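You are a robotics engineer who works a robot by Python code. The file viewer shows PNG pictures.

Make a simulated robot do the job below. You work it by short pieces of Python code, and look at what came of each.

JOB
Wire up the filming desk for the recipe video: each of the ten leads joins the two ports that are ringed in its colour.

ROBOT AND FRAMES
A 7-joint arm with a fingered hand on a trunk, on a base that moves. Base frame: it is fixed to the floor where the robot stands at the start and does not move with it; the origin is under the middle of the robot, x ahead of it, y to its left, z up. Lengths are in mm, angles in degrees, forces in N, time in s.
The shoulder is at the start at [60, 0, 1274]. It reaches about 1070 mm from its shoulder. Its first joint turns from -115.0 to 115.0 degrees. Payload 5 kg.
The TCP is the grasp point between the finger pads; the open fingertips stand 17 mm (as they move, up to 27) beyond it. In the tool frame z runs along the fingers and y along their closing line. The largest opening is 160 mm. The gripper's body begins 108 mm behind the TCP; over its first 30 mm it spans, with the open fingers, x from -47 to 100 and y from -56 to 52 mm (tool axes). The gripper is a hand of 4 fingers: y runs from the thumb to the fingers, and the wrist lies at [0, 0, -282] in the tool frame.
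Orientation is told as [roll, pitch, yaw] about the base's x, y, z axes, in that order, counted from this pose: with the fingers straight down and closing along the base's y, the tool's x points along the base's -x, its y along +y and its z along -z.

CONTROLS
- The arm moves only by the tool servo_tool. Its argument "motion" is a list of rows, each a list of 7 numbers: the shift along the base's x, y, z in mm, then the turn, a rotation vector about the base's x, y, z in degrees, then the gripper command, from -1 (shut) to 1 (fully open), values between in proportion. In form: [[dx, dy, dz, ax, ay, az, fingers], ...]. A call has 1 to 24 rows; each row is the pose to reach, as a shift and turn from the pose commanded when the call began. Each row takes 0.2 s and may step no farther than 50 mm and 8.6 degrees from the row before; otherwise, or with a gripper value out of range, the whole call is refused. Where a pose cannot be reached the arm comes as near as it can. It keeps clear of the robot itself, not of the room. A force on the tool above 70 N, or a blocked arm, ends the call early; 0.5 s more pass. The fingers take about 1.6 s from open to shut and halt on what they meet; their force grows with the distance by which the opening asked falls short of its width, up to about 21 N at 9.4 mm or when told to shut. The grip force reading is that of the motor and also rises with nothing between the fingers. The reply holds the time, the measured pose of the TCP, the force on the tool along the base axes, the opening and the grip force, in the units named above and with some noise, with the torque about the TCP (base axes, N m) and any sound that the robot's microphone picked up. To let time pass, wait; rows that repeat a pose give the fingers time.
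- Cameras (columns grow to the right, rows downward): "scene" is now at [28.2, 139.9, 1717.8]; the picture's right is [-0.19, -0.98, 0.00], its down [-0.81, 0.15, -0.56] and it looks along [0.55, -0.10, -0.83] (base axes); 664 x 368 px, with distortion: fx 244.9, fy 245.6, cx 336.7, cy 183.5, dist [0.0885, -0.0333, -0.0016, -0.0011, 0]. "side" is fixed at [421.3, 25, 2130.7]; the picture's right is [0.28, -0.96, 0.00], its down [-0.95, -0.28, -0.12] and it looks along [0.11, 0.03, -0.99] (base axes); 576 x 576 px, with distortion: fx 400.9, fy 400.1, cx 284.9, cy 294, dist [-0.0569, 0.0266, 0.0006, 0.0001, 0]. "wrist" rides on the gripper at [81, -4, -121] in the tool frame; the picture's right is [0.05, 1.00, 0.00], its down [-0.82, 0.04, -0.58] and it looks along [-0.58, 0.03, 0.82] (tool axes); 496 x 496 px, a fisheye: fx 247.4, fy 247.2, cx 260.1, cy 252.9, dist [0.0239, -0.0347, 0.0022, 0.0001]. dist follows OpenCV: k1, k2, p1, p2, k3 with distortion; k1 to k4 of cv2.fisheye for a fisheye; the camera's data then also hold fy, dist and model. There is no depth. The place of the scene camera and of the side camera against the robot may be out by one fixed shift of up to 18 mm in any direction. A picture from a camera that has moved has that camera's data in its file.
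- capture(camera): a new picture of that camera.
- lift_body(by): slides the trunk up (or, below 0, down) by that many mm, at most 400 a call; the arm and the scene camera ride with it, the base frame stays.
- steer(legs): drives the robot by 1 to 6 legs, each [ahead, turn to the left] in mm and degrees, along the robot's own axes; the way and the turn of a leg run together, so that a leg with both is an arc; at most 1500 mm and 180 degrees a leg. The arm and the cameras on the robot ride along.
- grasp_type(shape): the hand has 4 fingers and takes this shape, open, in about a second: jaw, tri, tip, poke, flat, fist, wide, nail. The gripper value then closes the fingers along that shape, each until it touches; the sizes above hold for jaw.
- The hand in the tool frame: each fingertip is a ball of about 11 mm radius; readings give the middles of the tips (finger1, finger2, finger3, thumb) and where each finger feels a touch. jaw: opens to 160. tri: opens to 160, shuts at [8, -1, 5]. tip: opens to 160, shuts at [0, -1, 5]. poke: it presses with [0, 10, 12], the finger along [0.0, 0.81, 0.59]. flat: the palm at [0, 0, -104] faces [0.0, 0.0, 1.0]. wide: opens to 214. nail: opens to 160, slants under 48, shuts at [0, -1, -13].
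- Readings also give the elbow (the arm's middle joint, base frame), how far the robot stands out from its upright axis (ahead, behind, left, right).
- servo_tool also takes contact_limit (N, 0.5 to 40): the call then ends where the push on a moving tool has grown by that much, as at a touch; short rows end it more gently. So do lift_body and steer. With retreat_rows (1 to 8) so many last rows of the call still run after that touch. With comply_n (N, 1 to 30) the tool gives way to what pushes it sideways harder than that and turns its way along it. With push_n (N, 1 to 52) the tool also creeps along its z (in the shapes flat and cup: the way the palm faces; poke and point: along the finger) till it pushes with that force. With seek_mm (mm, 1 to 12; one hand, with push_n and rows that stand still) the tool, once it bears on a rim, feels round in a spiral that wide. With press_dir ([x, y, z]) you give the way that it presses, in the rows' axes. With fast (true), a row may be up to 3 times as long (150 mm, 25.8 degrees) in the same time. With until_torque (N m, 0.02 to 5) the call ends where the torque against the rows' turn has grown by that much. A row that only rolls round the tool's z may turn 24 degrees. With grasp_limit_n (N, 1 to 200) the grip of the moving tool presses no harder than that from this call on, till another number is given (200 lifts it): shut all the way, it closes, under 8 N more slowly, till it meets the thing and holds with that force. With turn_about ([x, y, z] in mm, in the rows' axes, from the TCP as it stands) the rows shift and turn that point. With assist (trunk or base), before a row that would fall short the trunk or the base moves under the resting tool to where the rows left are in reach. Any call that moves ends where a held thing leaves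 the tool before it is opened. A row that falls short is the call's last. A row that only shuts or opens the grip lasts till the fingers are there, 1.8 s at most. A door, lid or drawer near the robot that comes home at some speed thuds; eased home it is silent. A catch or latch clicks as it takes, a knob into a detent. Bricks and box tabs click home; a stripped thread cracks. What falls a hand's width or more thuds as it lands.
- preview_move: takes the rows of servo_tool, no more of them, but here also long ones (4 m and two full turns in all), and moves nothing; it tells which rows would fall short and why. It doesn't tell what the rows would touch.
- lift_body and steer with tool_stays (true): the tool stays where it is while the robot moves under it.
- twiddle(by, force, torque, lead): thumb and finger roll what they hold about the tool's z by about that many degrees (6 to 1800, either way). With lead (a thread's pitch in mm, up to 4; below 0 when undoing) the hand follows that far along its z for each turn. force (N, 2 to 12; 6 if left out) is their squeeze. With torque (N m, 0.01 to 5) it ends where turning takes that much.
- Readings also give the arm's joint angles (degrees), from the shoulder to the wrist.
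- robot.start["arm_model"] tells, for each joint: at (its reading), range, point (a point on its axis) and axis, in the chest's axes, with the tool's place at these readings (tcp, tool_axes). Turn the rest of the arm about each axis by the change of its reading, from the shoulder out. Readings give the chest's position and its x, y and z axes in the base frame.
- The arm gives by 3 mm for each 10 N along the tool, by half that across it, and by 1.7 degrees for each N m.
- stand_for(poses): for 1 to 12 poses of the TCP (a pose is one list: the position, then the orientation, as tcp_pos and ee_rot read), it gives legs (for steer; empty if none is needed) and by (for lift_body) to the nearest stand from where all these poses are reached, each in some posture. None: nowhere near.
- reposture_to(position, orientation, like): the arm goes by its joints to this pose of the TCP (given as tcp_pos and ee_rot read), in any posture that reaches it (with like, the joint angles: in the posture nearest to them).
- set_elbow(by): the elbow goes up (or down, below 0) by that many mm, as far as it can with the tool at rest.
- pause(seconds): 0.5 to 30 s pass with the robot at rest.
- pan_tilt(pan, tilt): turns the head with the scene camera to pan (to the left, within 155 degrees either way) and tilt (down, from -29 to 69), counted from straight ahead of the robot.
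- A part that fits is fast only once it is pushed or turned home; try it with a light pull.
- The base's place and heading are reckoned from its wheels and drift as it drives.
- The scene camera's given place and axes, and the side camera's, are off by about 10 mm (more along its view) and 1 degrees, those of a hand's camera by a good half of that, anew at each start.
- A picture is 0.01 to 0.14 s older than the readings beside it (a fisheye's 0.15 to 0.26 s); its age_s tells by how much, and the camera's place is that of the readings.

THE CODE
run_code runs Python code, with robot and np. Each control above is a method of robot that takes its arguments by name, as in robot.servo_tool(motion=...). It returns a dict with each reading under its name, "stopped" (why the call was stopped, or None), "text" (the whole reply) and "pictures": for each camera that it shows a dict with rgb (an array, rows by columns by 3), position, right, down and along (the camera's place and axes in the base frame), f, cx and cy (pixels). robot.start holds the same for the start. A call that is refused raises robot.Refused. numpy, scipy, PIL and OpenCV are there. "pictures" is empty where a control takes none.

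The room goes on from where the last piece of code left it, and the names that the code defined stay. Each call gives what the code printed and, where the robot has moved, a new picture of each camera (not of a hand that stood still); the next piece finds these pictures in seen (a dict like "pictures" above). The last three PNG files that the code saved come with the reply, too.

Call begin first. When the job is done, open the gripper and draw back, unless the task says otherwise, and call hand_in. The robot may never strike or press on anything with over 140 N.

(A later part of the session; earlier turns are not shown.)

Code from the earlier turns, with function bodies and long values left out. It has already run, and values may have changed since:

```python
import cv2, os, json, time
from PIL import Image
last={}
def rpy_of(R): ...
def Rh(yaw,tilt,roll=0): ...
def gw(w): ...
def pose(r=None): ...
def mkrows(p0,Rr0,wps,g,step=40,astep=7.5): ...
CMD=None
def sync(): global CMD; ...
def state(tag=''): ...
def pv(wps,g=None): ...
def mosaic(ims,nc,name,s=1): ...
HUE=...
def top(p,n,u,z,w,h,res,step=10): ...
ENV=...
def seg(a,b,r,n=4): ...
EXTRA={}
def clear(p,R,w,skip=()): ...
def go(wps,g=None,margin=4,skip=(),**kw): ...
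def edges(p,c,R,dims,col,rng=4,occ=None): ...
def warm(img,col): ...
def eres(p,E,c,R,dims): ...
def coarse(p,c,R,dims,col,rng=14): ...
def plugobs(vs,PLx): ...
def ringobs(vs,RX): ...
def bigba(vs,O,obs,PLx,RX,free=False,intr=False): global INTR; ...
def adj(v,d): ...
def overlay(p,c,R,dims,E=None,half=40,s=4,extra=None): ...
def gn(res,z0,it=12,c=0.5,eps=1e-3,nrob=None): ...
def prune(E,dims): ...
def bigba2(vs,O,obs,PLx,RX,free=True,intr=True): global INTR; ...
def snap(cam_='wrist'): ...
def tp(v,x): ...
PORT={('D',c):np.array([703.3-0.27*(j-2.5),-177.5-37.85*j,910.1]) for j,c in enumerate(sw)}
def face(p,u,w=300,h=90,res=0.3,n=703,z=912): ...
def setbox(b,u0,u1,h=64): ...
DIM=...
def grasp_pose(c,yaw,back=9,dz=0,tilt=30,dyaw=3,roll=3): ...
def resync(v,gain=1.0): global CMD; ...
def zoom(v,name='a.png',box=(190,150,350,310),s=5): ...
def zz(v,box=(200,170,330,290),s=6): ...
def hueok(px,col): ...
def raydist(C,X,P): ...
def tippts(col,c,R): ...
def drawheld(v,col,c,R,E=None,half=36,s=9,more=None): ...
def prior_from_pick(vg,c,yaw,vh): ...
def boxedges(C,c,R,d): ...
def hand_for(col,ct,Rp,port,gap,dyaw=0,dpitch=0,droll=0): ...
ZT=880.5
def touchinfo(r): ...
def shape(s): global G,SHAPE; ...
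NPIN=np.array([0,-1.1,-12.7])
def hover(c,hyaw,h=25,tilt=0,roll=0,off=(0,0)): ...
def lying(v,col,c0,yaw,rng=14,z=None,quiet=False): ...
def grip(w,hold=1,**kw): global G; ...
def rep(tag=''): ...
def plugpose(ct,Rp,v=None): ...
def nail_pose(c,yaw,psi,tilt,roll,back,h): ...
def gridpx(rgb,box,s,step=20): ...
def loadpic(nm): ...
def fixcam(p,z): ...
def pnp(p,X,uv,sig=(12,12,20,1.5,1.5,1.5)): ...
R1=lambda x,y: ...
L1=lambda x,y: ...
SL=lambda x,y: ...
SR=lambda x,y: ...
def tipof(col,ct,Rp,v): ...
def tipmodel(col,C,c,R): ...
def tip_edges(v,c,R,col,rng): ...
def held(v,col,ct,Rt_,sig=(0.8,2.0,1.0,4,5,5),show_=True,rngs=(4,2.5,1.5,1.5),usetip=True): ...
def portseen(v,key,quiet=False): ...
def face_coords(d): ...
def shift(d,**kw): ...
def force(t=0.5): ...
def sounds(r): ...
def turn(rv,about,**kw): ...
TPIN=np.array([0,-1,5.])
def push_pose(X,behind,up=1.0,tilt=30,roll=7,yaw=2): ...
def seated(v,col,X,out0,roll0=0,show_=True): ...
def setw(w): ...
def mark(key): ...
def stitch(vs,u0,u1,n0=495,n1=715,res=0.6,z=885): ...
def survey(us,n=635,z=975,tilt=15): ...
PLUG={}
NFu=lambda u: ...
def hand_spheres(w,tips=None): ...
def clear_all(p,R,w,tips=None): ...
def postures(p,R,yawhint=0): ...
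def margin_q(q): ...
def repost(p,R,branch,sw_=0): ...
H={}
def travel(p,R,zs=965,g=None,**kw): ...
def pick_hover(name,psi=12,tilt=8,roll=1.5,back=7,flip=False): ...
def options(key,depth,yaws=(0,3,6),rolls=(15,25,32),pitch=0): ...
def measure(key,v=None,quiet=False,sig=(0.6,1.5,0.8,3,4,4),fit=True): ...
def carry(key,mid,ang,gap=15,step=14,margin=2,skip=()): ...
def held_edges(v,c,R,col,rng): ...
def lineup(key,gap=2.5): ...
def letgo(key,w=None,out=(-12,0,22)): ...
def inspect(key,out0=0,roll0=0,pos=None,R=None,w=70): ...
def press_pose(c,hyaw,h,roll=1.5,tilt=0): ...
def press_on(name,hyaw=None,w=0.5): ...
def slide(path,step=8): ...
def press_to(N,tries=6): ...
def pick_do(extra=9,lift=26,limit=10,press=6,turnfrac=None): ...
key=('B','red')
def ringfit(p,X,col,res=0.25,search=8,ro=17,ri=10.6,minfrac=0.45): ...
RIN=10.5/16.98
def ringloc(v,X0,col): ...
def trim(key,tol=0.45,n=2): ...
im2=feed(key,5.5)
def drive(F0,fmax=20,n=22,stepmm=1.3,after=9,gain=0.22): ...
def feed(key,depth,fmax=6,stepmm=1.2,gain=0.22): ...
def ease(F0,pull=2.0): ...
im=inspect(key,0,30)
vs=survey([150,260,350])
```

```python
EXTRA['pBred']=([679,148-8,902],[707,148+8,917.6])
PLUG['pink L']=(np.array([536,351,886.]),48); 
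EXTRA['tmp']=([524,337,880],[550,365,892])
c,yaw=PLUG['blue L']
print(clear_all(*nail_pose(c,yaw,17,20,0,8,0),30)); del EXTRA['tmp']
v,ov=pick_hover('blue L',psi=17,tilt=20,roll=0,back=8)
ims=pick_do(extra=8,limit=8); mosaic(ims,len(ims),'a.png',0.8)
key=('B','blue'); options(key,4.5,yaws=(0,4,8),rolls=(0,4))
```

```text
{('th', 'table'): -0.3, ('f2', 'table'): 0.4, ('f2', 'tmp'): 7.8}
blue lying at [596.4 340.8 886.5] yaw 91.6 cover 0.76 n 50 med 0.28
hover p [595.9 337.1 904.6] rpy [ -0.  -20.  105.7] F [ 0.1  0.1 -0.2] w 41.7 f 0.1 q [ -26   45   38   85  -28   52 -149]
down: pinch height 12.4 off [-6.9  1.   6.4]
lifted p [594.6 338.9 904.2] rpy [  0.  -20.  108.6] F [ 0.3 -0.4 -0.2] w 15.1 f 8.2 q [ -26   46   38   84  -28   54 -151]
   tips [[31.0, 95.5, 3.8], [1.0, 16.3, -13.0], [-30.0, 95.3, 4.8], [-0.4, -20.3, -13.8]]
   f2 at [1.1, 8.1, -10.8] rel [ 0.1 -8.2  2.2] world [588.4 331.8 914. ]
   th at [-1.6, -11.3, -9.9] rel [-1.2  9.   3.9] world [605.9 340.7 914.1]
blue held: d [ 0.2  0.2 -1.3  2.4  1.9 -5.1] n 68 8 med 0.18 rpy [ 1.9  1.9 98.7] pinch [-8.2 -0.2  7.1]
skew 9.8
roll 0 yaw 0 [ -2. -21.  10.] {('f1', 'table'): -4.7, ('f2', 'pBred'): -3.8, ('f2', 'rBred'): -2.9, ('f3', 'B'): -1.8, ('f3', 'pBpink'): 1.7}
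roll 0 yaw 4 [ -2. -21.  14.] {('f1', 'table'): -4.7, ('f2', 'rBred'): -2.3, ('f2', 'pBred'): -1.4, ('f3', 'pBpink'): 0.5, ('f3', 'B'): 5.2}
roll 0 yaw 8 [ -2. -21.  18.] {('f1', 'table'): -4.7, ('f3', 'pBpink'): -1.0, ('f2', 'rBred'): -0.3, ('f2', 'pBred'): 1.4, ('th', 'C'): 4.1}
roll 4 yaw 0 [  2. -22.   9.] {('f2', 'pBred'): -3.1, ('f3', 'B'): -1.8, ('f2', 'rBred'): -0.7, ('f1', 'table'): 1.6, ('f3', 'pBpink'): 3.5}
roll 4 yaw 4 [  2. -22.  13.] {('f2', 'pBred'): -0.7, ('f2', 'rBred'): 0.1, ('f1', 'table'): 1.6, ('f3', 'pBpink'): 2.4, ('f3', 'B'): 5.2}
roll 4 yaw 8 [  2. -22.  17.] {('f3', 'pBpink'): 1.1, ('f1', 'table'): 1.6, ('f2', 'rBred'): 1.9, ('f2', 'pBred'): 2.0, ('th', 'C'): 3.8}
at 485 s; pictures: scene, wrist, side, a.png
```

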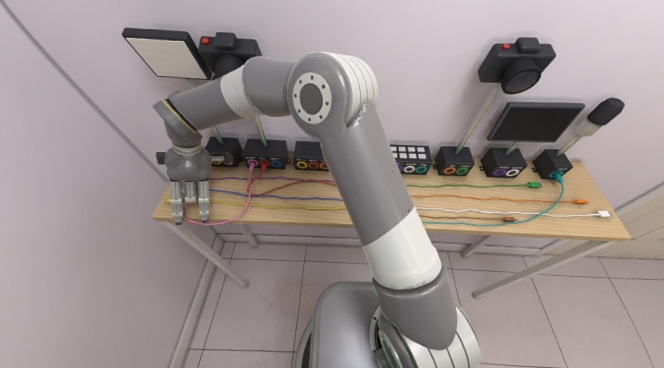

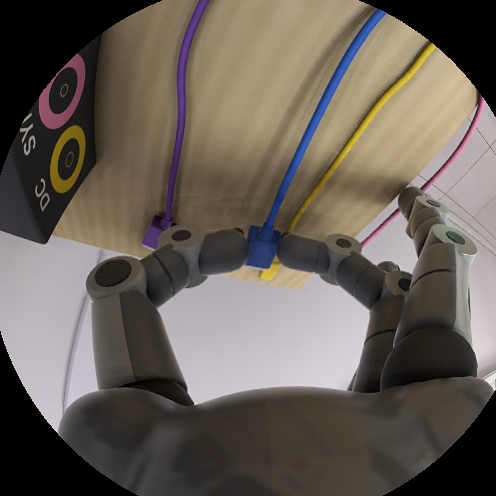

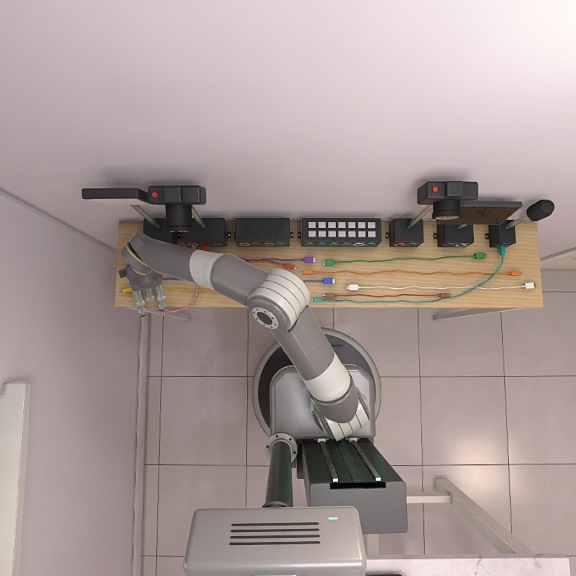

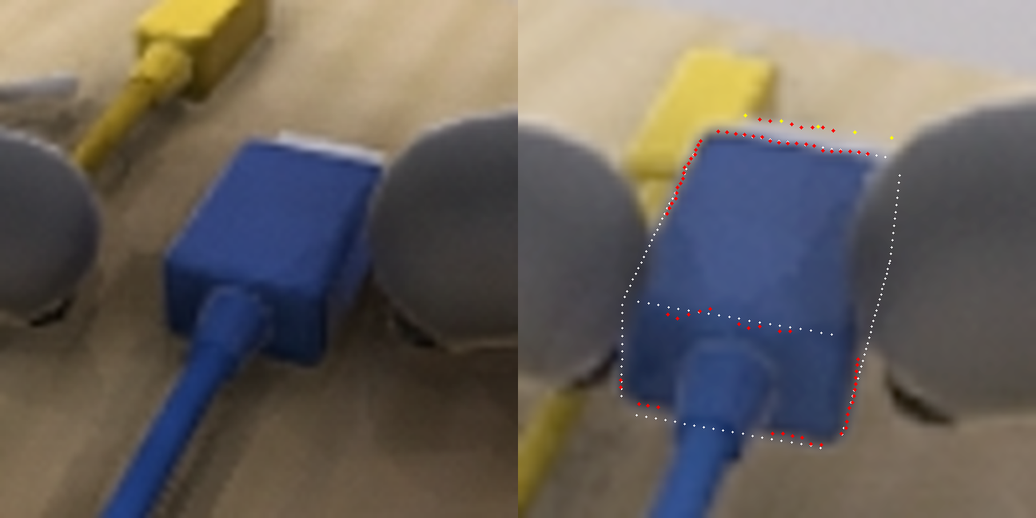

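```python
import inspect as _ins
print(H.keys(), key)
print(state())
```

```text
dict_keys(['name', 'col', 'psi', 'tilt', 'roll', 'back', 'flip', 'ct', 'Rp', 'v', 'ang', 'X', 'e', 'F0', 'out', 'W', 'hy']) ('B', 'blue')
 p [594.6 338.9 904.2] rpy [  0.  -20.  108.6] F [ 0.3 -0.4 -0.2] w 15.1 f 8.2 q [ -26   46   38   84  -28   54 -151]
None
at 485 s; pictures: none, as the robot has not moved
```

```python
print(ENV); print(EXTRA)
options(key,4.5,yaws=(2,4,6),rolls=(0,3,6))
s=robot.capture(camera='scene'); Image.fromarray(s['pictures']['scene']['rgb']).resize((1328,736),Image.LANCZOS).save('a.png')
s=robot.capture(camera='side'); Image.fromarray(s['pictures']['side']['rgb']).resize((1152,1152),Image.LANCZOS).save('b.png')
```

```text
{'table': ([513, -912, 855], [810, 436, 880.5]), 'wall': ([815, -1200, 0], [900, 700, 2500]), 'wallL': ([-500, 590, 0], [900, 700, 2500]), 'A': ([707.688, 243, 880], [800, 333, 946]), 'B': ([706.666, 84, 880], [800, 212, 946]), 'C': ([705.3593000000001, -114, 880], [800, 52, 946]), 'D': ([703.59635, -393, 880], [800, -152, 950]), 'E': ([702.10715, -521, 880], [800, -432, 946]), 'F': ([700.96835, -677, 880], [800, -588, 946]), 'G': ([699.8733500000001, -808, 880], [800, -757, 946]), 'poleA': ([738, 275, 880], [755, 293, 1200]), 'poleB': ([738, 137, 880], [755, 155, 1200]), 'poleE': ([736, -486, 880], [753, -468, 1200]), 'poleG': ([736, -791, 880], [753, -773, 1020]), 'cam1': ([730, 85, 1190], [790, 210, 1290]), 'cam2': ([728, -538, 1195], [790, -417, 1290]), 'light': ([738, 215, 1170], [790, 350, 1300]), 'mon': ([737, -728, 1003], [775, -535, 1125]), 'mic': ([724, -803, 1010], [770, -758, 1143]), 'lens1': ([662, 112, 1175], [735, 182, 1262]), 'lens2': ([687, -510, 1192], [735, -441, 1262]), 'poleF': ([736, -641, 880], [753, -623, 1020])}
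{'pGteal': ([np.float64(672.2382), np.float64(-788.15), np.float64(903.7)], [np.float64(700.2382), np.float64(-776.4499999999999), np.float64(915.7)]), 'rGteal': ([np.float64(665.2382), np.float64(-785.5999999999999), np.float64(906.4000000000001)], [np.float64(672.2382), np.float64(-779.0), np.float64(913.0)]), 'pBpink': ([679, 177.8, 902], [707, 193.8, 917.6]), 'rBpink': ([np.float64(671.94194), np.float64(182.5), np.float64(906.4000000000001)], [np.float64(678.94194), np.float64(189.10000000000002), np.float64(913.0)]), 'pBred': ([679, 140, 902], [707, 156, 917.6]), 'rBred': ([np.float64(671.666), np.float64(144.7), np.float64(906.4000000000001)], [np.float64(678.666), np.float64(151.3), np.float64(913.0)])}
roll 0 yaw 2 [ -2. -21.  12.] {('f1', 'table'): -4.7, ('f2', 'rBred'): -2.7, ('f2', 'pBred'): -2.6, ('f3', 'pBpink'): 1.1, ('f3', 'B'): 1.7}
roll 0 yaw 4 [ -2. -21.  14.] {('f1', 'table'): -4.7, ('f2', 'rBred'): -2.3, ('f2', 'pBred'): -1.4, ('f3', 'pBpink'): 0.5, ('f3', 'B'): 5.2}
roll 0 yaw 6 [ -2. -21.  16.] {('f1', 'table'): -4.7, ('f2', 'rBred'): -1.4, ('f3', 'pBpink'): -0.2, ('f2', 'pBred'): -0.0, ('th', 'C'): 6.1}
roll 3 yaw 2 [  1. -22.  11.] {('f2', 'pBred'): -2.2, ('f2', 'rBred'): -0.9, ('f1', 'table'): 0.0, ('f3', 'B'): 1.7, ('f3', 'pBpink'): 2.4}
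roll 3 yaw 4 [  1. -22.  13.] {('f2', 'pBred'): -0.9, ('f2', 'rBred'): -0.5, ('f1', 'table'): 0.0, ('f3', 'pBpink'): 1.7, ('f3', 'B'): 5.2}
roll 3 yaw 6 [  1. -22.  15.] {('f1', 'table'): 0.0, ('f2', 'rBred'): 0.3, ('f2', 'pBred'): 0.4, ('f3', 'pBpink'): 1.0, ('th', 'C'): 5.9}
roll 6 yaw 2 [  4. -22.  10.] {('f2', 'pBred'): -1.5, ('f2', 'rBred'): 0.9, ('f3', 'B'): 1.7, ('f3', 'pBpink'): 4.2, ('f1', 'table'): 4.8}
roll 6 yaw 4 [  4. -22.  12.] {('f2', 'pBred'): -0.2, ('f2', 'rBred'): 1.4, ('f3', 'pBpink'): 3.6, ('f1', 'table'): 4.8, ('f3', 'B'): 5.2}
roll 6 yaw 6 [  4. -22.  14.] {('f2', 'pBred'): 1.1, ('f2', 'rBred'): 2.1, ('f3', 'pBpink'): 2.8, ('f1', 'table'): 4.8, ('th', 'C'): 5.7}
at 485 s; pictures: a.png, b.png
```

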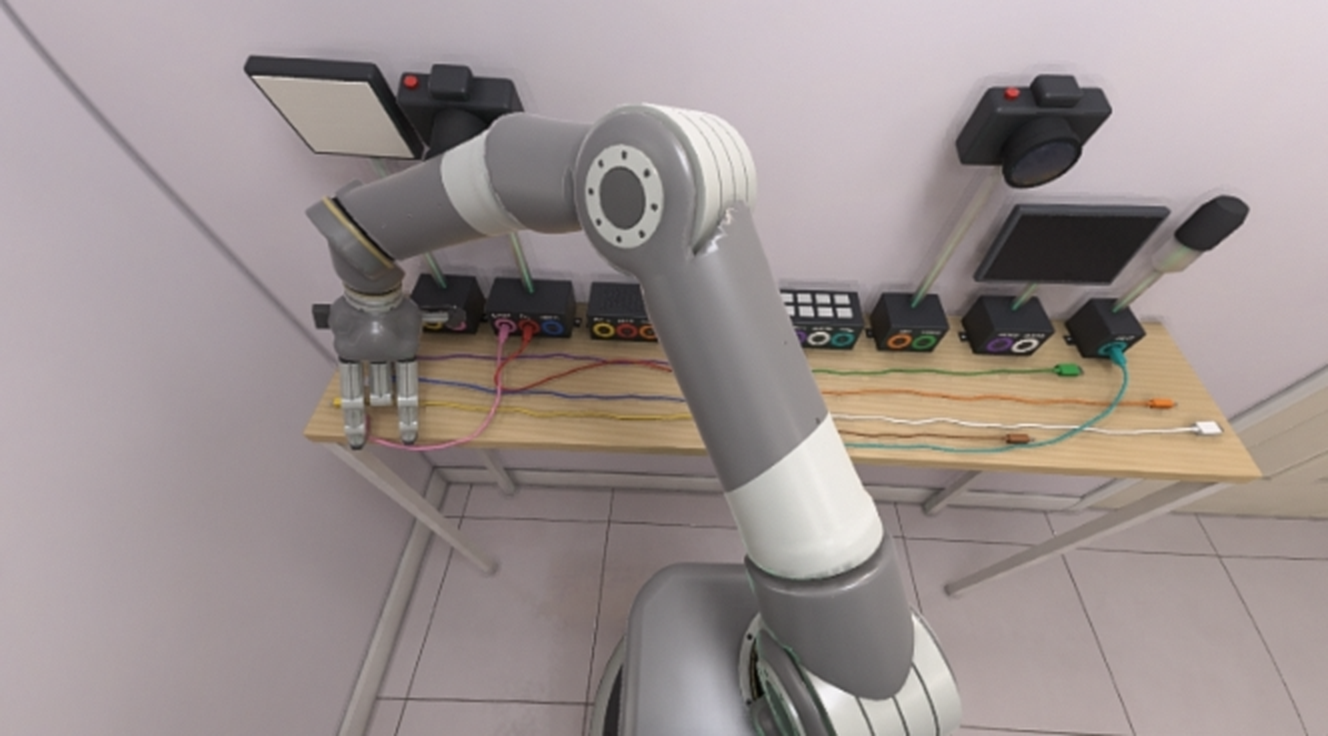

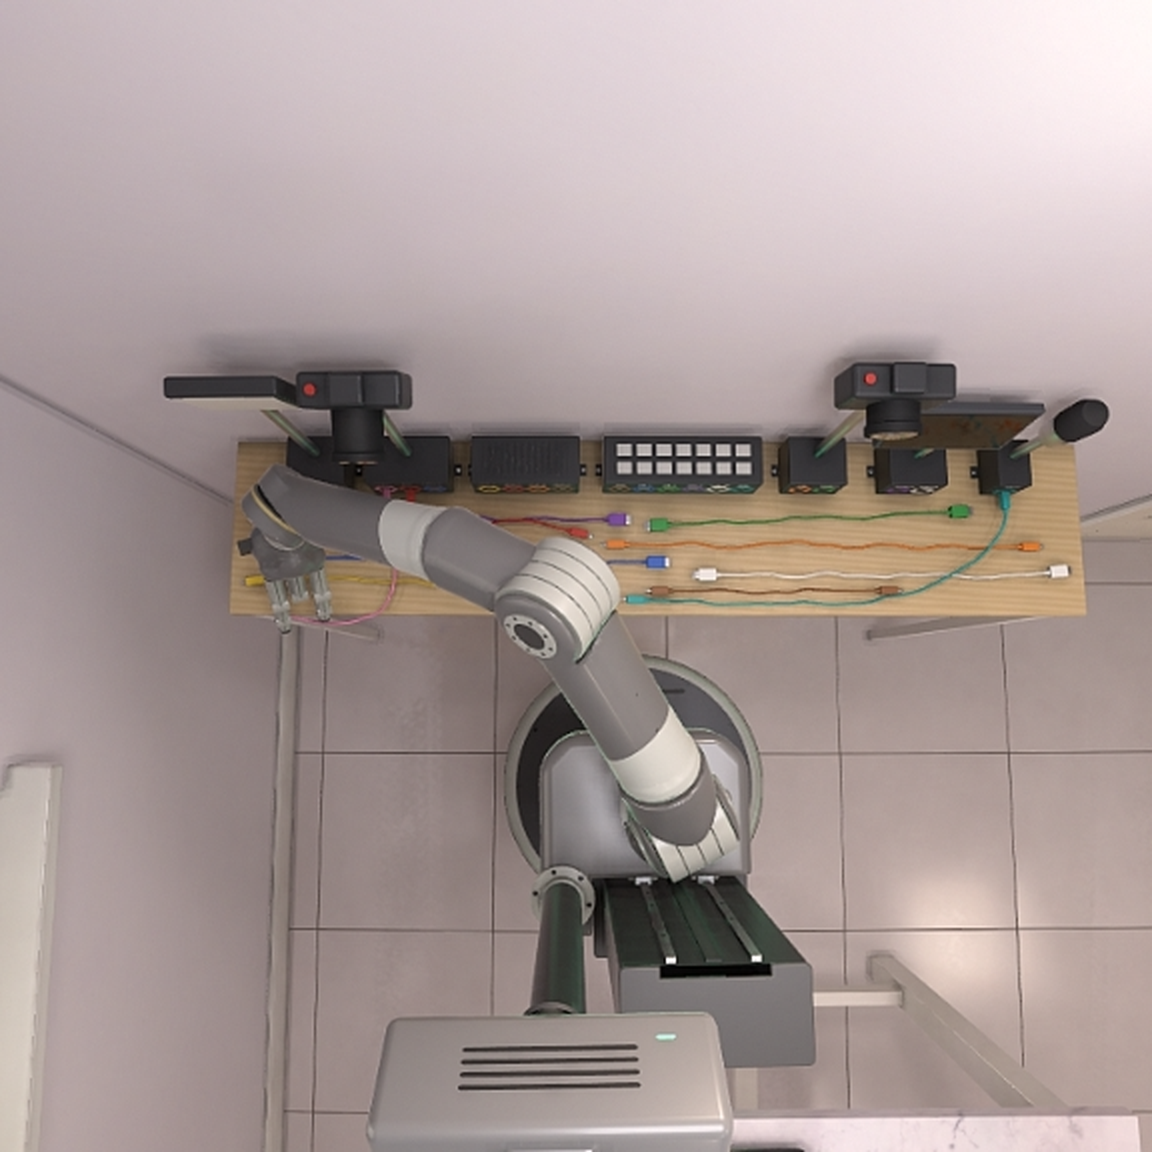

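```python
ang=dict(droll=4,dyaw=4)
p,R=hand_for(H['col'],H['ct'],H['Rp'],PORT[key],15,**ang); print(p,rpy_of(R))
mid=[((592,335,945),Rh(105,20,0)),((590,230,950),Rh(60,20,0)),((600,120,950),Rh(14,21,2)),((630,p[1],935),R)]
mid=[(np.array(a,float),b) for a,b in mid]
print(pv(mid+[(p,R)]))
for a,b in mkrows(CMD[0],CMD[1],mid+[(p+[-10,0,8],R),(p,R)],0,30,10): print(a.round(0),clear(a,b,15))
```

```text
[665.13 110.36 904.52] [  1.81 -22.13  12.68]
(19, 'every row is in reach')
[593. 337. 925.] (10.5, 'wrist', 'lens1')
[592. 335. 945.] (10.4, 'wrist', 'lens1')
[592. 314. 946.] (6.7, 'wrist', 'lens1')
[591. 293. 947.] (14.9, 'wrist', 'lens1')
[591. 272. 948.] (26.8, 'wrist', 'lens1')
[590. 251. 949.] (39.0, 'wrist', 'lens1')
[590. 230. 950.] (48.7, 'f1', 'table')
[592. 208. 950.] (47.1, 'f1', 'table')
[594. 186. 950.] (46.2, 'f1', 'table')
[596. 164. 950.] (46.7, 'f1', 'table')
[598. 142. 950.] (47.3, 'f1', 'table')
[600. 120. 950.] (48.0, 'f1', 'table')
[615. 115. 942.] (40.0, 'f1', 'table')
[630. 110. 935.] (32.1, 'f1', 'table')
[643. 110. 924.] (20.9, 'f1', 'table')
[655. 110. 913.] (9.6, 'f1', 'table')
[665. 110. 905.] (1.6, 'f1', 'table')
at 485 s; pictures: scene, wrist, side
```

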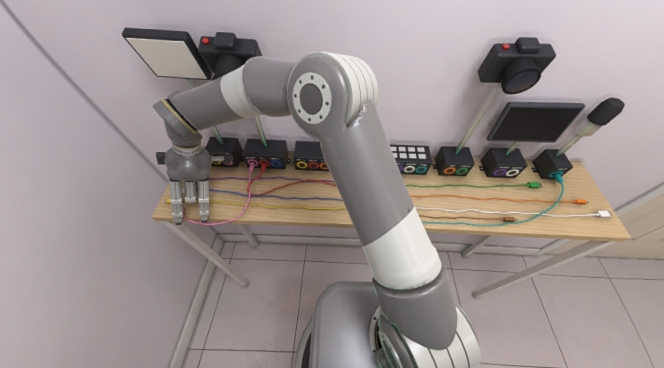

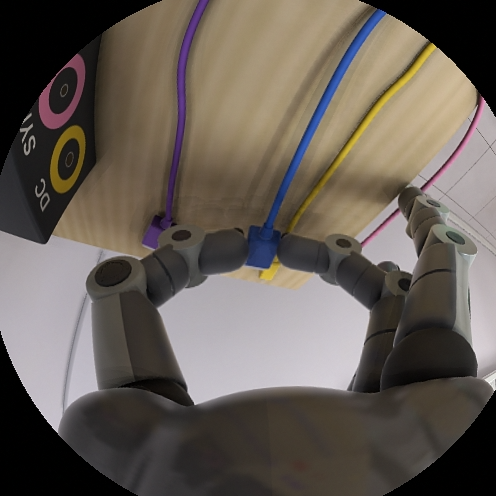

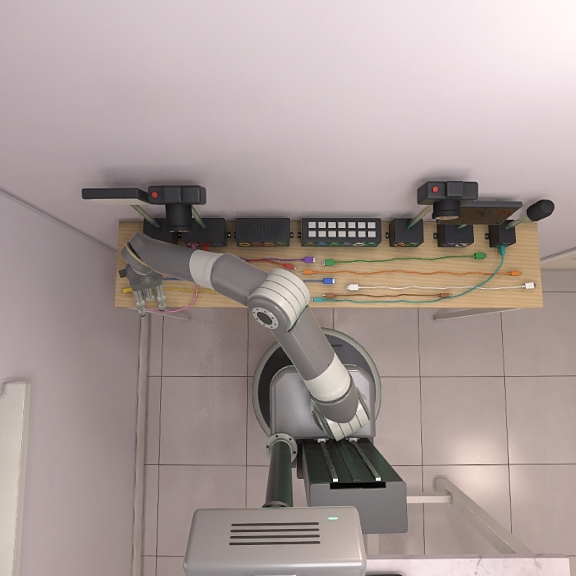

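```python
mid=[((582,335,945),Rh(100,20,0)),((582,230,950),Rh(55,20,0)),((600,120,950),Rh(14,21,2)),((630,p[1],935),R)]
mid=[(np.array(a,float),b) for a,b in mid]
im=carry(key,mid,ang,gap=15,margin=1)
rep(); mosaic([im],1,'a.png')
```

```text
pre p [664.1 110.9 903.6] rpy [  1.8 -22.3  13.1] F [-1.9  0.7  0.4] w 14.1 f 8.2 q [-40  20   3 118 -35  27 -42]
blue held: d [-0.2 -0.5 -0.6  4.7  2.2  6.7] n 52 11 med 0.31 rpy [ 9.   1.2 11. ] pinch [-7.6  0.4  7.4]
ring [706.4 109.7 911.1] Xr [706.6 109.7 911. ] n 44
tip-port [-16.7   4.7  -3.1]
 p [664.3 110.8 904. ] rpy [  1.8 -22.4  13.1] F [-0.9  0.6  0.5] w 12.8 f 8.0 q [-40  20   3 118 -35  27 -42]
   tips [[30.7, 95.2, 4.3], [0.7, 15.5, -12.5], [-30.0, 95.3, 4.8], [-0.6, -19.4, -13.4]]
   f2 at [-0.2, 8.8, -4.2] rel [-0.9 -6.7  8.3] world [660.8 118.9 908.2]
   th at [-4.5, -11.8, -2.5] rel [-3.9  7.6 10.9] world [670.2 100.  907.7]
at 492 s; pictures: scene, wrist, side, a.png
```

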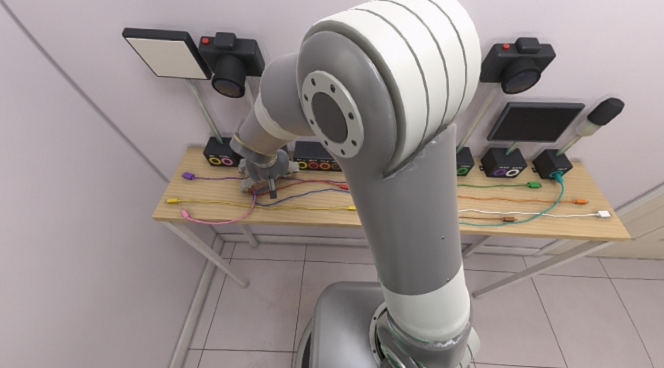

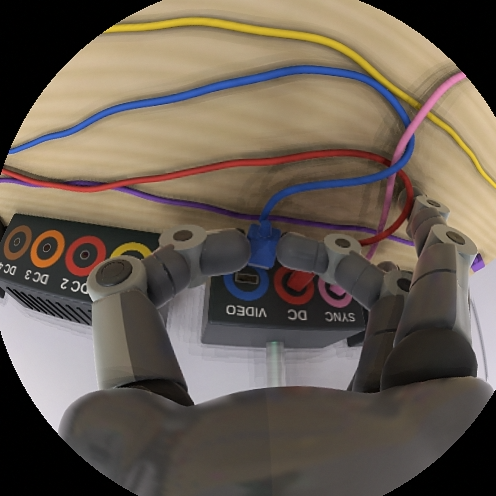

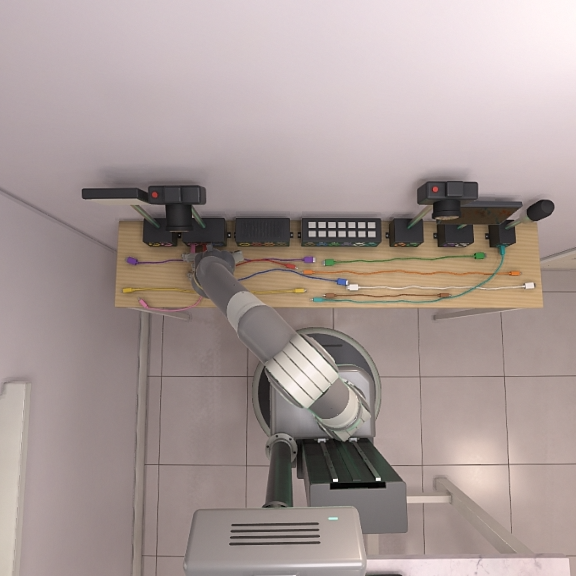

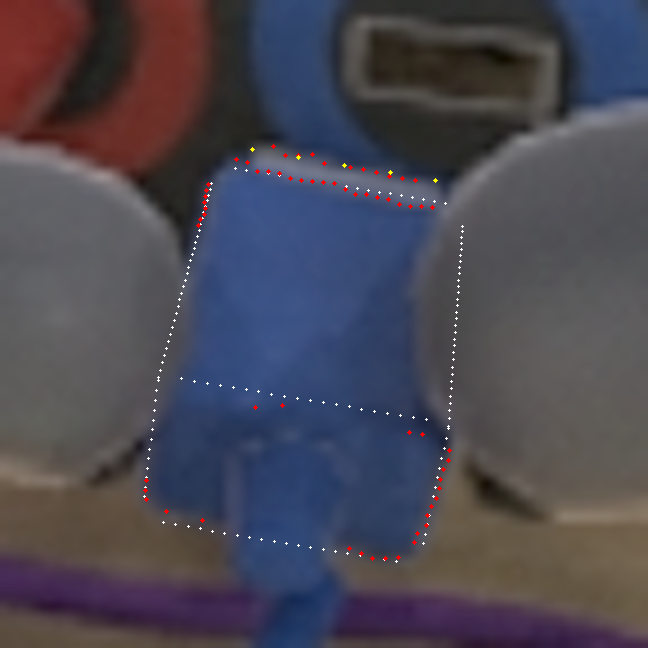

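```python
v,X,e,im=measure(key,sig=(1,1.5,1,5,5,5)); state()
mosaic([im,cv2.resize(zz(v,(215,200,315,300),6),(648,648))],2,'a.png')
options(key,4.5,yaws=(2,5),rolls=(3,6,9))
```

```text
blue held: d [-0.3 -0.4 -1.2  1.8 -4.6  6.1] n 52 12 med 0.31 rpy [10.6 -4.4 16.2] pinch [-6.9  0.8  8.1]
ring [706.4 109.7 911. ] Xr [706.6 109.8 911. ] n 44
tip-port [-17.2   7.3  -1.3]
 p [664.3 110.7 904.1] rpy [  1.8 -22.4  13.1] F [-0.8  0.3  0.1] w 12.0 f 8.2 q [-40  20   3 118 -35  27 -42]
roll 3 yaw 2 [ -6. -18.   1.] {('f3', 'B'): -17.8, ('f2', 'pBred'): -9.4, ('f1', 'table'): -8.0, ('f2', 'rBred'): -4.6, ('f3', 'pBpink'): -3.4}
roll 3 yaw 5 [ -6. -18.   4.] {('f3', 'B'): -14.7, ('f2', 'pBred'): -8.6, ('f1', 'table'): -8.0, ('f2', 'rBred'): -4.7, ('f3', 'pBpink'): -4.6}
roll 6 yaw 2 [ -3. -18.   0.] {('f3', 'B'): -17.8, ('f2', 'pBred'): -8.4, ('f1', 'table'): -3.0, ('f2', 'rBred'): -2.7, ('f3', 'pBpink'): -1.7}
roll 6 yaw 5 [ -3. -18.   3.] {('f3', 'B'): -14.7, ('f2', 'pBred'): -7.1, ('f3', 'pBpink'): -3.1, ('f1', 'table'): -3.0, ('f2', 'rBred'): -2.7}
roll 9 yaw 2 [  0. -18.  -1.] {('f3', 'B'): -17.8, ('f2', 'pBred'): -6.9, ('f2', 'rBred'): -0.9, ('f3', 'pBpink'): -0.4, ('wrist', 'lens1'): -0.3}
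roll 9 yaw 5 [  0. -18.   2.] {('f3', 'B'): -14.7, ('f2', 'pBred'): -5.8, ('f3', 'pBpink'): -2.2, ('f2', 'rBred'): -0.8, ('wrist', 'lens1'): -0.1}
at 492 s; pictures: scene, wrist, side, a.png
```

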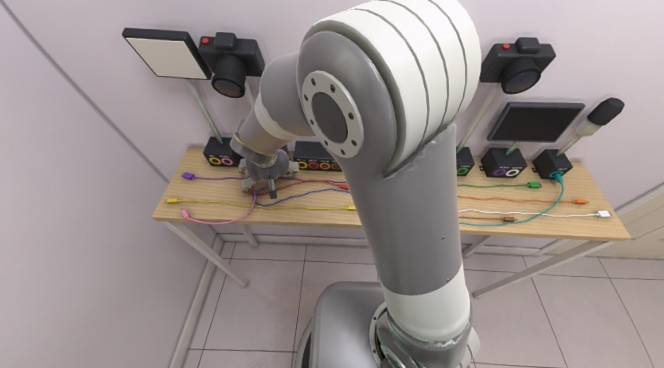

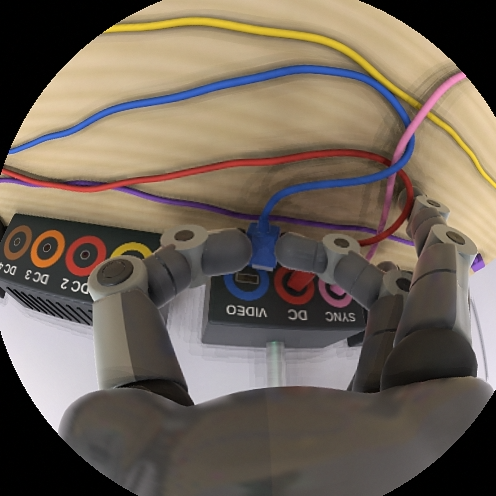

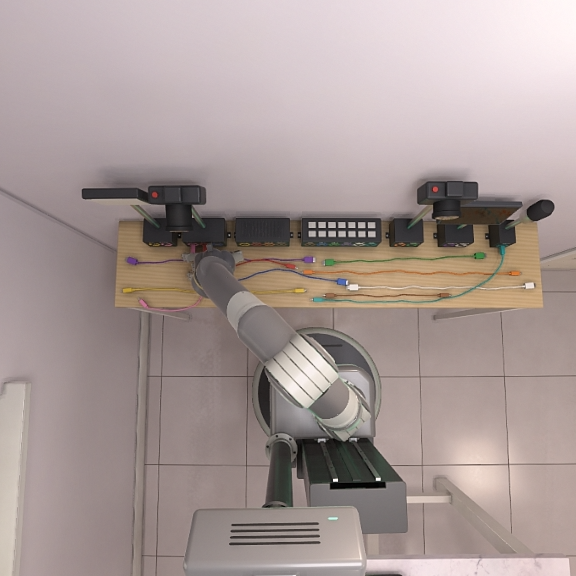

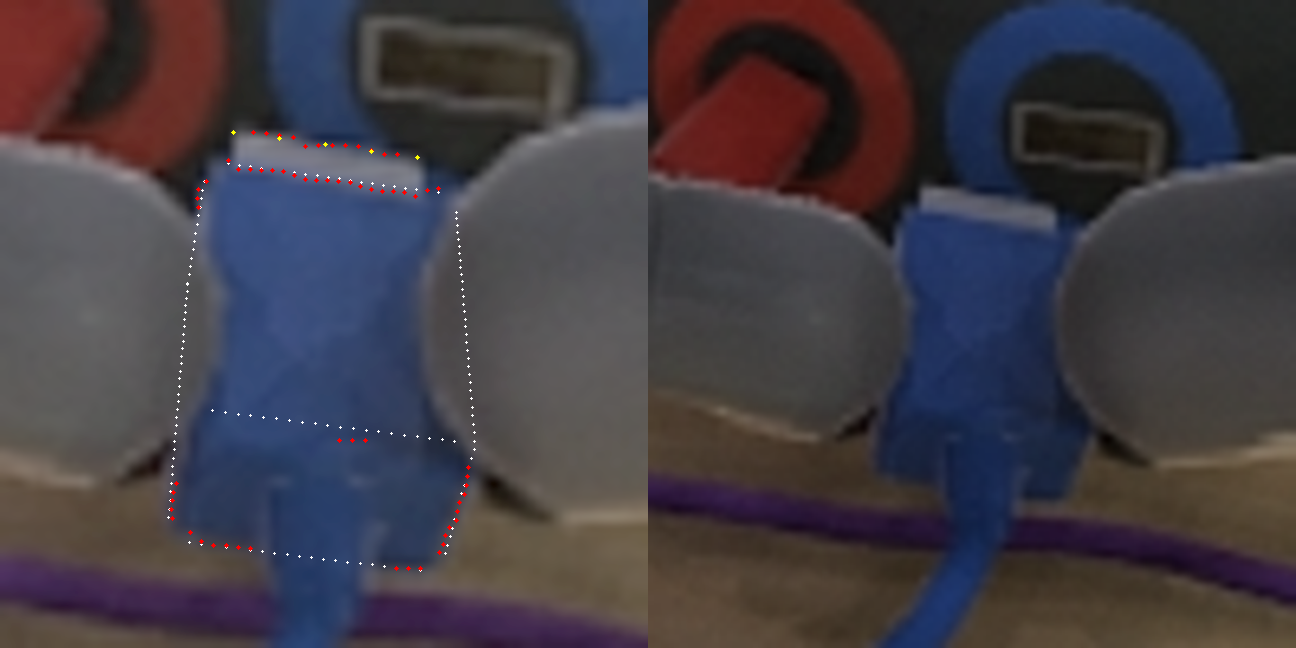

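```python
Image.fromarray(top(v,610,130,883,300,220,0.3,20)).save('a.png')
```

```text
at 492 s; pictures: a.png
```

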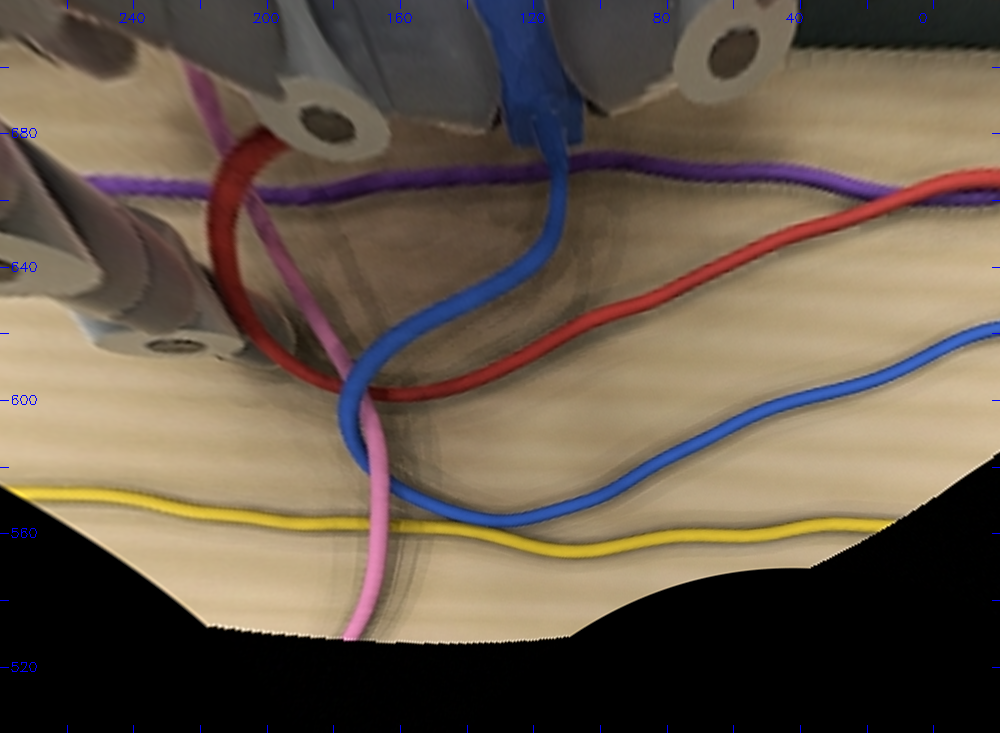

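```python
def putdown(xy,yaw,tilt=15,roll=9,via=None,w=None,h0=24,skip=('table',)):
    R=Rh(yaw,tilt,roll); P=lambda h:(np.array([xy[0],xy[1],ZT+11.1+h])-R@NPIN,R)
    go((via or [])+[P(h0)],step=12,astep=4,margin=0)
    go([P(10)],step=5,margin=None); r=go([P(-1)],step=1.5,margin=None,contact_limit=2,quiet=True); touchinfo(r)
    v=snap(); print('pinch height',round((v['tcp']+v['R']@NPIN)[2]-ZT,1))
    w=w or DIM[H['col']][1]+10; grip(w,hold=2); sounds(last); sync(); go([(CMD[0]+[0,0,24],CMD[1])],step=6,margin=None,check=False); v=snap(); resync(v,0.8); state('down'); return v
shift([-10,3,6],step=6)
v=putdown((641,128),10)
c,yaw,ov=lying(v,'blue',(648,129),12); PLUG['blue L']=(c,yaw)
mosaic([ov],1,'a.png')
```

```text
f2 at [-0.6, 8.0, -3.3] rel [-0.6 -6.5  9.3] world [642.2 138.3 894. ]
   th at [-2.0, -11.4, -3.0] rel [-1.4  8.  10.4] world [647.7 119.9 891.2]
pinch height 20.4
down p [642.6 132.7 912.4] rpy [  8.8 -15.2  10. ] F [-0.4 -0.4  0.1] w 28.6 f 0.1 q [-31  20  12 116 -18  32 -58]
blue lying at [660.  138.8 886.5] yaw 0.4 cover 0.62 n 31 med 1.09
at 500 s; pictures: scene, wrist, side, a.png
```

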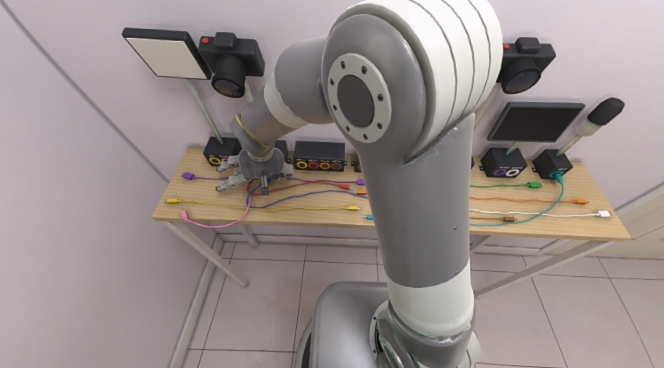

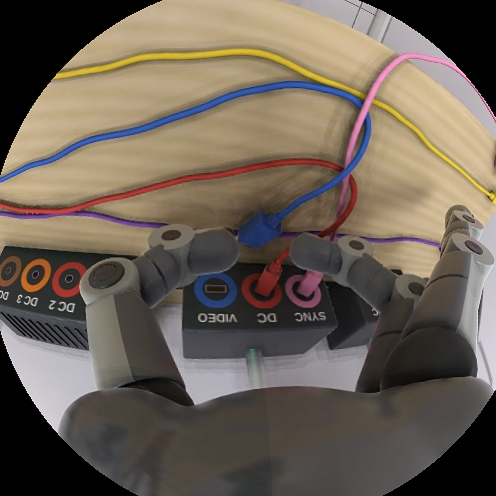

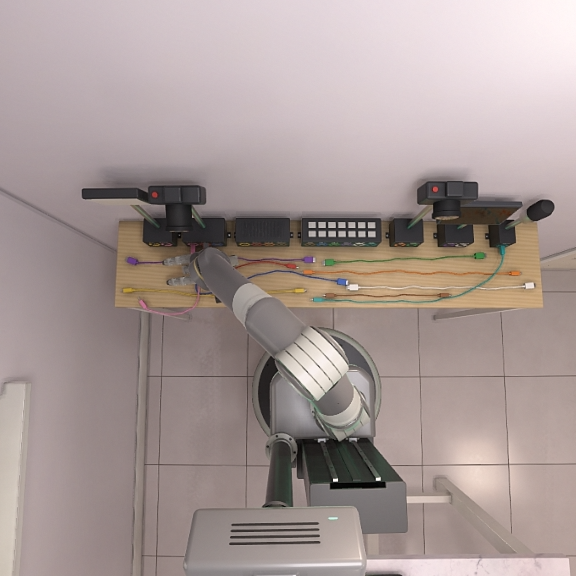

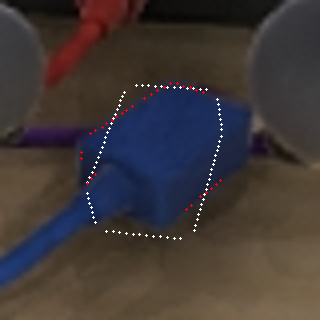

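```python
go([((635,135,945),Rh(0,20,5))],g=gw(90)); setw(90); v=snap(); resync(v,.8)
c,yaw,ov=lying(v,'blue',(658,138),-35,z=888); PLUG['blue L']=(c,yaw)
Image.fromarray(top(v,630,140,886,240,170,0.25,20)).save('a.png'); mosaic([ov],1,'b.png')
```

```text
blue lying at [660.  136.6 888. ] yaw -28.9 cover 0.74 n 51 med 0.29
at 502 s; pictures: scene, wrist, side, a.png, b.png
```

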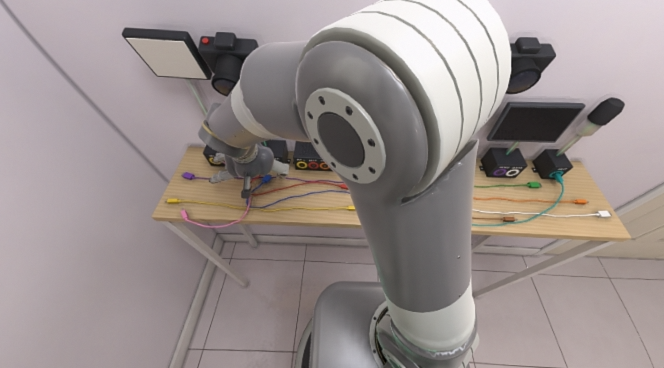

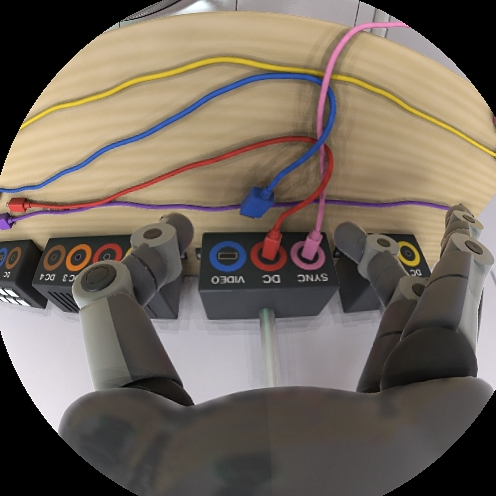

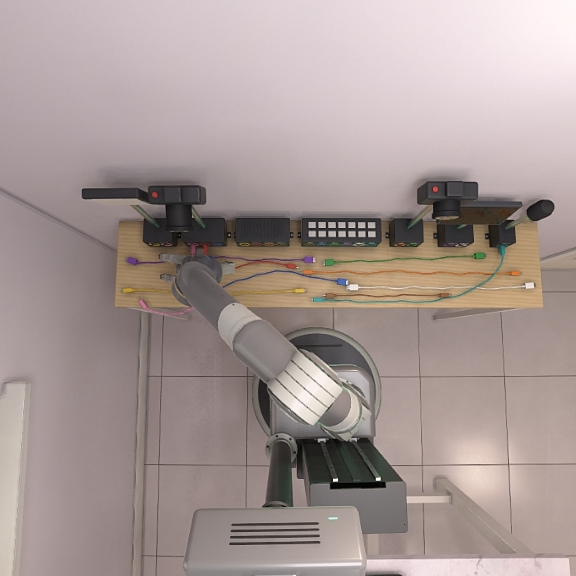

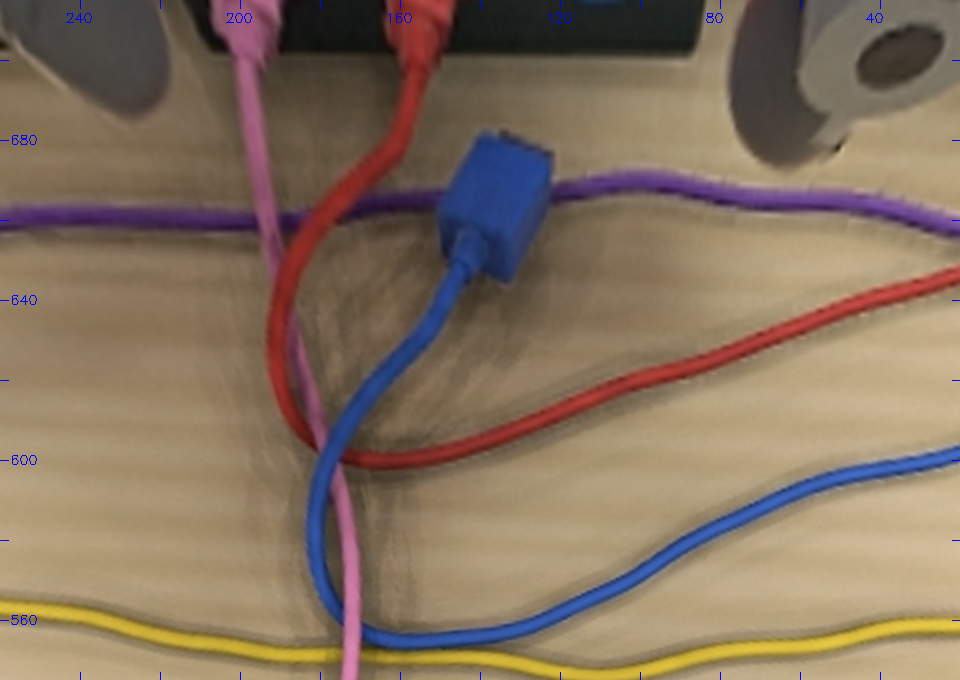

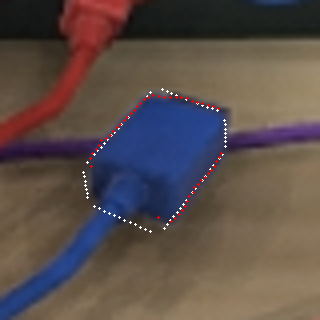

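```python
v1=v
go([((600,105,965),Rh(0,20,0))]); shape('tip'); setw(28)
def tipsw():
    p,R=pose(); return p+np.array(last['fingertips'])@R.T
for tilt in (20,5):
    R=Rh(0,tilt,0); P=lambda h:(np.array([588,105,ZT+11.1+h])-R@TPIN,R)
    go([P(15)],margin=None); F0=force(); go([P(5)],margin=None,step=3)
    if tilt==20: v2=snap()
    log=[]
    for k in range(14):
        shift([0,0,-1.0]); F=force()-F0; T=tipsw(); log.append(f"z2 {T[1,2]-ZT:.1f} zt {T[3,2]-ZT:.1f} F {F[2]:.1f} "+''.join(n for n,x in zip('123T',last.get('touch') or [None]*4) if x is not None))
        if F[2]>13: break
    print(tilt,log); rep()
    go([P(15)],margin=None)
```

```text
20 ['z2 14.3 zt 16.8 F 3.6 ', 'z2 15.0 zt 17.6 F 4.0 ', 'z2 14.6 zt 17.3 F 6.9 ', 'z2 14.1 zt 16.8 F 8.7 ', 'z2 14.1 zt 16.8 F 9.9 ', 'z2 13.5 zt 16.4 F 14.0 ']
 p [587.9 106.1 901. ] rpy [ -0.6 -20.1   0. ] F [-1.4 -2.2 14.4] w 26.9 f 0.1 q [-52  18   0 122 -42  37 -20]
   tips [[30.2, 124.1, -15.1], [-0.2, 24.6, 7.3], [-30.2, 124.7, -15.1], [0.1, -26.2, 4.6]]
5 ['z2 13.3 zt 16.5 F 4.5 ', 'z2 13.8 zt 17.0 F 5.3 ', 'z2 13.4 zt 16.8 F 7.3 ', 'z2 13.1 zt 16.7 F 9.2 ', 'z2 12.9 zt 15.9 F 10.4 ', 'z2 13.1 zt 17.0 F 12.0 ', 'z2 12.8 zt 15.7 F 14.8 ']
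 p [588.7 104.8 900.8] rpy [-0.6 -5.1  0. ] F [ 0.4 -1.2 15.2] w 27.5 f 0.1 q [-39  22   8 114 -24  49 -48]
   tips [[30.2, 124.1, -15.1], [-0.2, 24.6, 7.3], [-30.2, 124.7, -15.1], [0.0, -27.5, 4.9]]
at 525 s; pictures: scene, wrist, side
```

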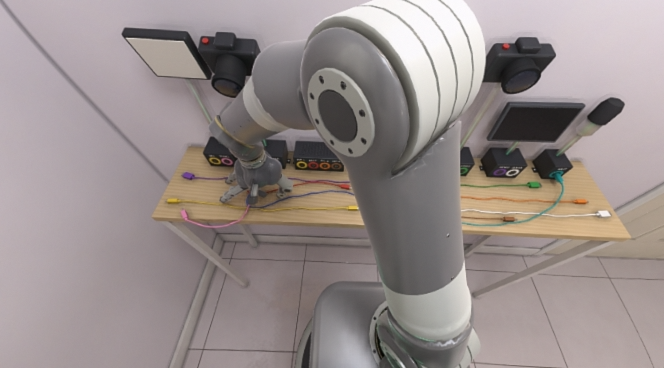

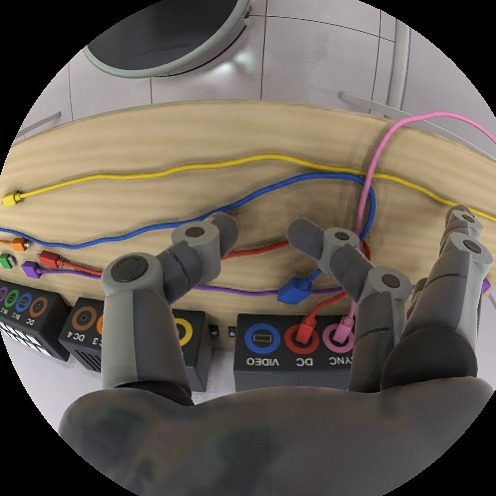

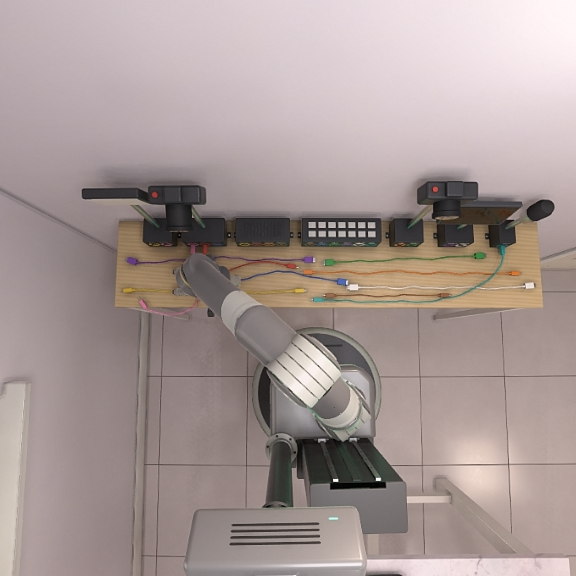

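```python
go([((590,105,965),Rh(0,10,0))]); shape('nail'); setw(22)
for tilt,roll in ((0,0),(10,0)):
    R=Rh(0,tilt,roll); P=lambda h:(np.array([582,105,ZT+11.1+h])-R@NPIN,R)
    go([P(15)],margin=1); F0=force(); go([P(3)],margin=None,step=3)
    if tilt==0: v2=snap()
    log=[]
    for k in range(14):
        shift([0,0,-1.0]); F=force()-F0; T=tipsw(); log.append(f"z2 {T[1,2]-ZT:.1f} zt {T[3,2]-ZT:.1f} z1 {T[0,2]-ZT:.1f} F {F[2]:.1f} "+''.join(n for n,x in zip('123T',last.get('touch') or [None]*4) if x is not None))
        if F[2]>13: break
    print(tilt,log); rep()
    go([P(15)],margin=None)
mosaic([zz(v2,(160,170,370,300),6)],1,'a.png')
```

```text
0 ['z2 13.3 zt 15.4 z1 14.7 F 2.2 ', 'z2 13.5 zt 15.6 z1 14.7 F 3.6 ', 'z2 13.2 zt 15.3 z1 14.3 F 5.0 ', 'z2 12.2 zt 13.9 z1 13.1 F 8.0 ', 'z2 12.0 zt 13.7 z1 12.9 F 11.0 ', 'z2 11.8 zt 13.5 z1 12.9 F 12.3 ', 'z2 12.0 zt 13.5 z1 12.2 F 13.5 ']
 p [584.  104.5 880.1] rpy [-0.1 -0.1 -0.1] F [-1.3 -3.  13.4] w 22.1 f 0.1 q [-36  25  10 112 -20  51 -54]
   tips [[29.9, 122.5, -12.9], [0.6, 20.8, -12.4], [-30.3, 124.5, -15.3], [0.1, -23.5, -13.9]]
10 ['z2 13.6 zt 16.1 z1 13.7 F 5.2 ', 'z2 14.3 zt 15.6 z1 11.3 F 7.2 ', 'z2 13.4 zt 15.4 z1 12.1 F 7.0 ', 'z2 13.7 zt 15.5 z1 11.8 F 9.7 ', 'z2 13.1 zt 15.2 z1 13.2 F 12.0 ', 'z2 14.0 zt 15.9 z1 12.0 F 13.8 ']
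 p [585.  104.9 882.3] rpy [ 0.2 -9.9 -0.3] F [-0.2 -2.6 13.6] w 22.2 f 0.2 q [-44  21   4 118 -26  41 -39]
   tips [[29.8, 125.5, -15.1], [0.6, 20.8, -12.4], [-30.3, 124.5, -15.3], [-0.3, -23.5, -14.3]]
at 551 s; pictures: scene, wrist, side, a.png
```

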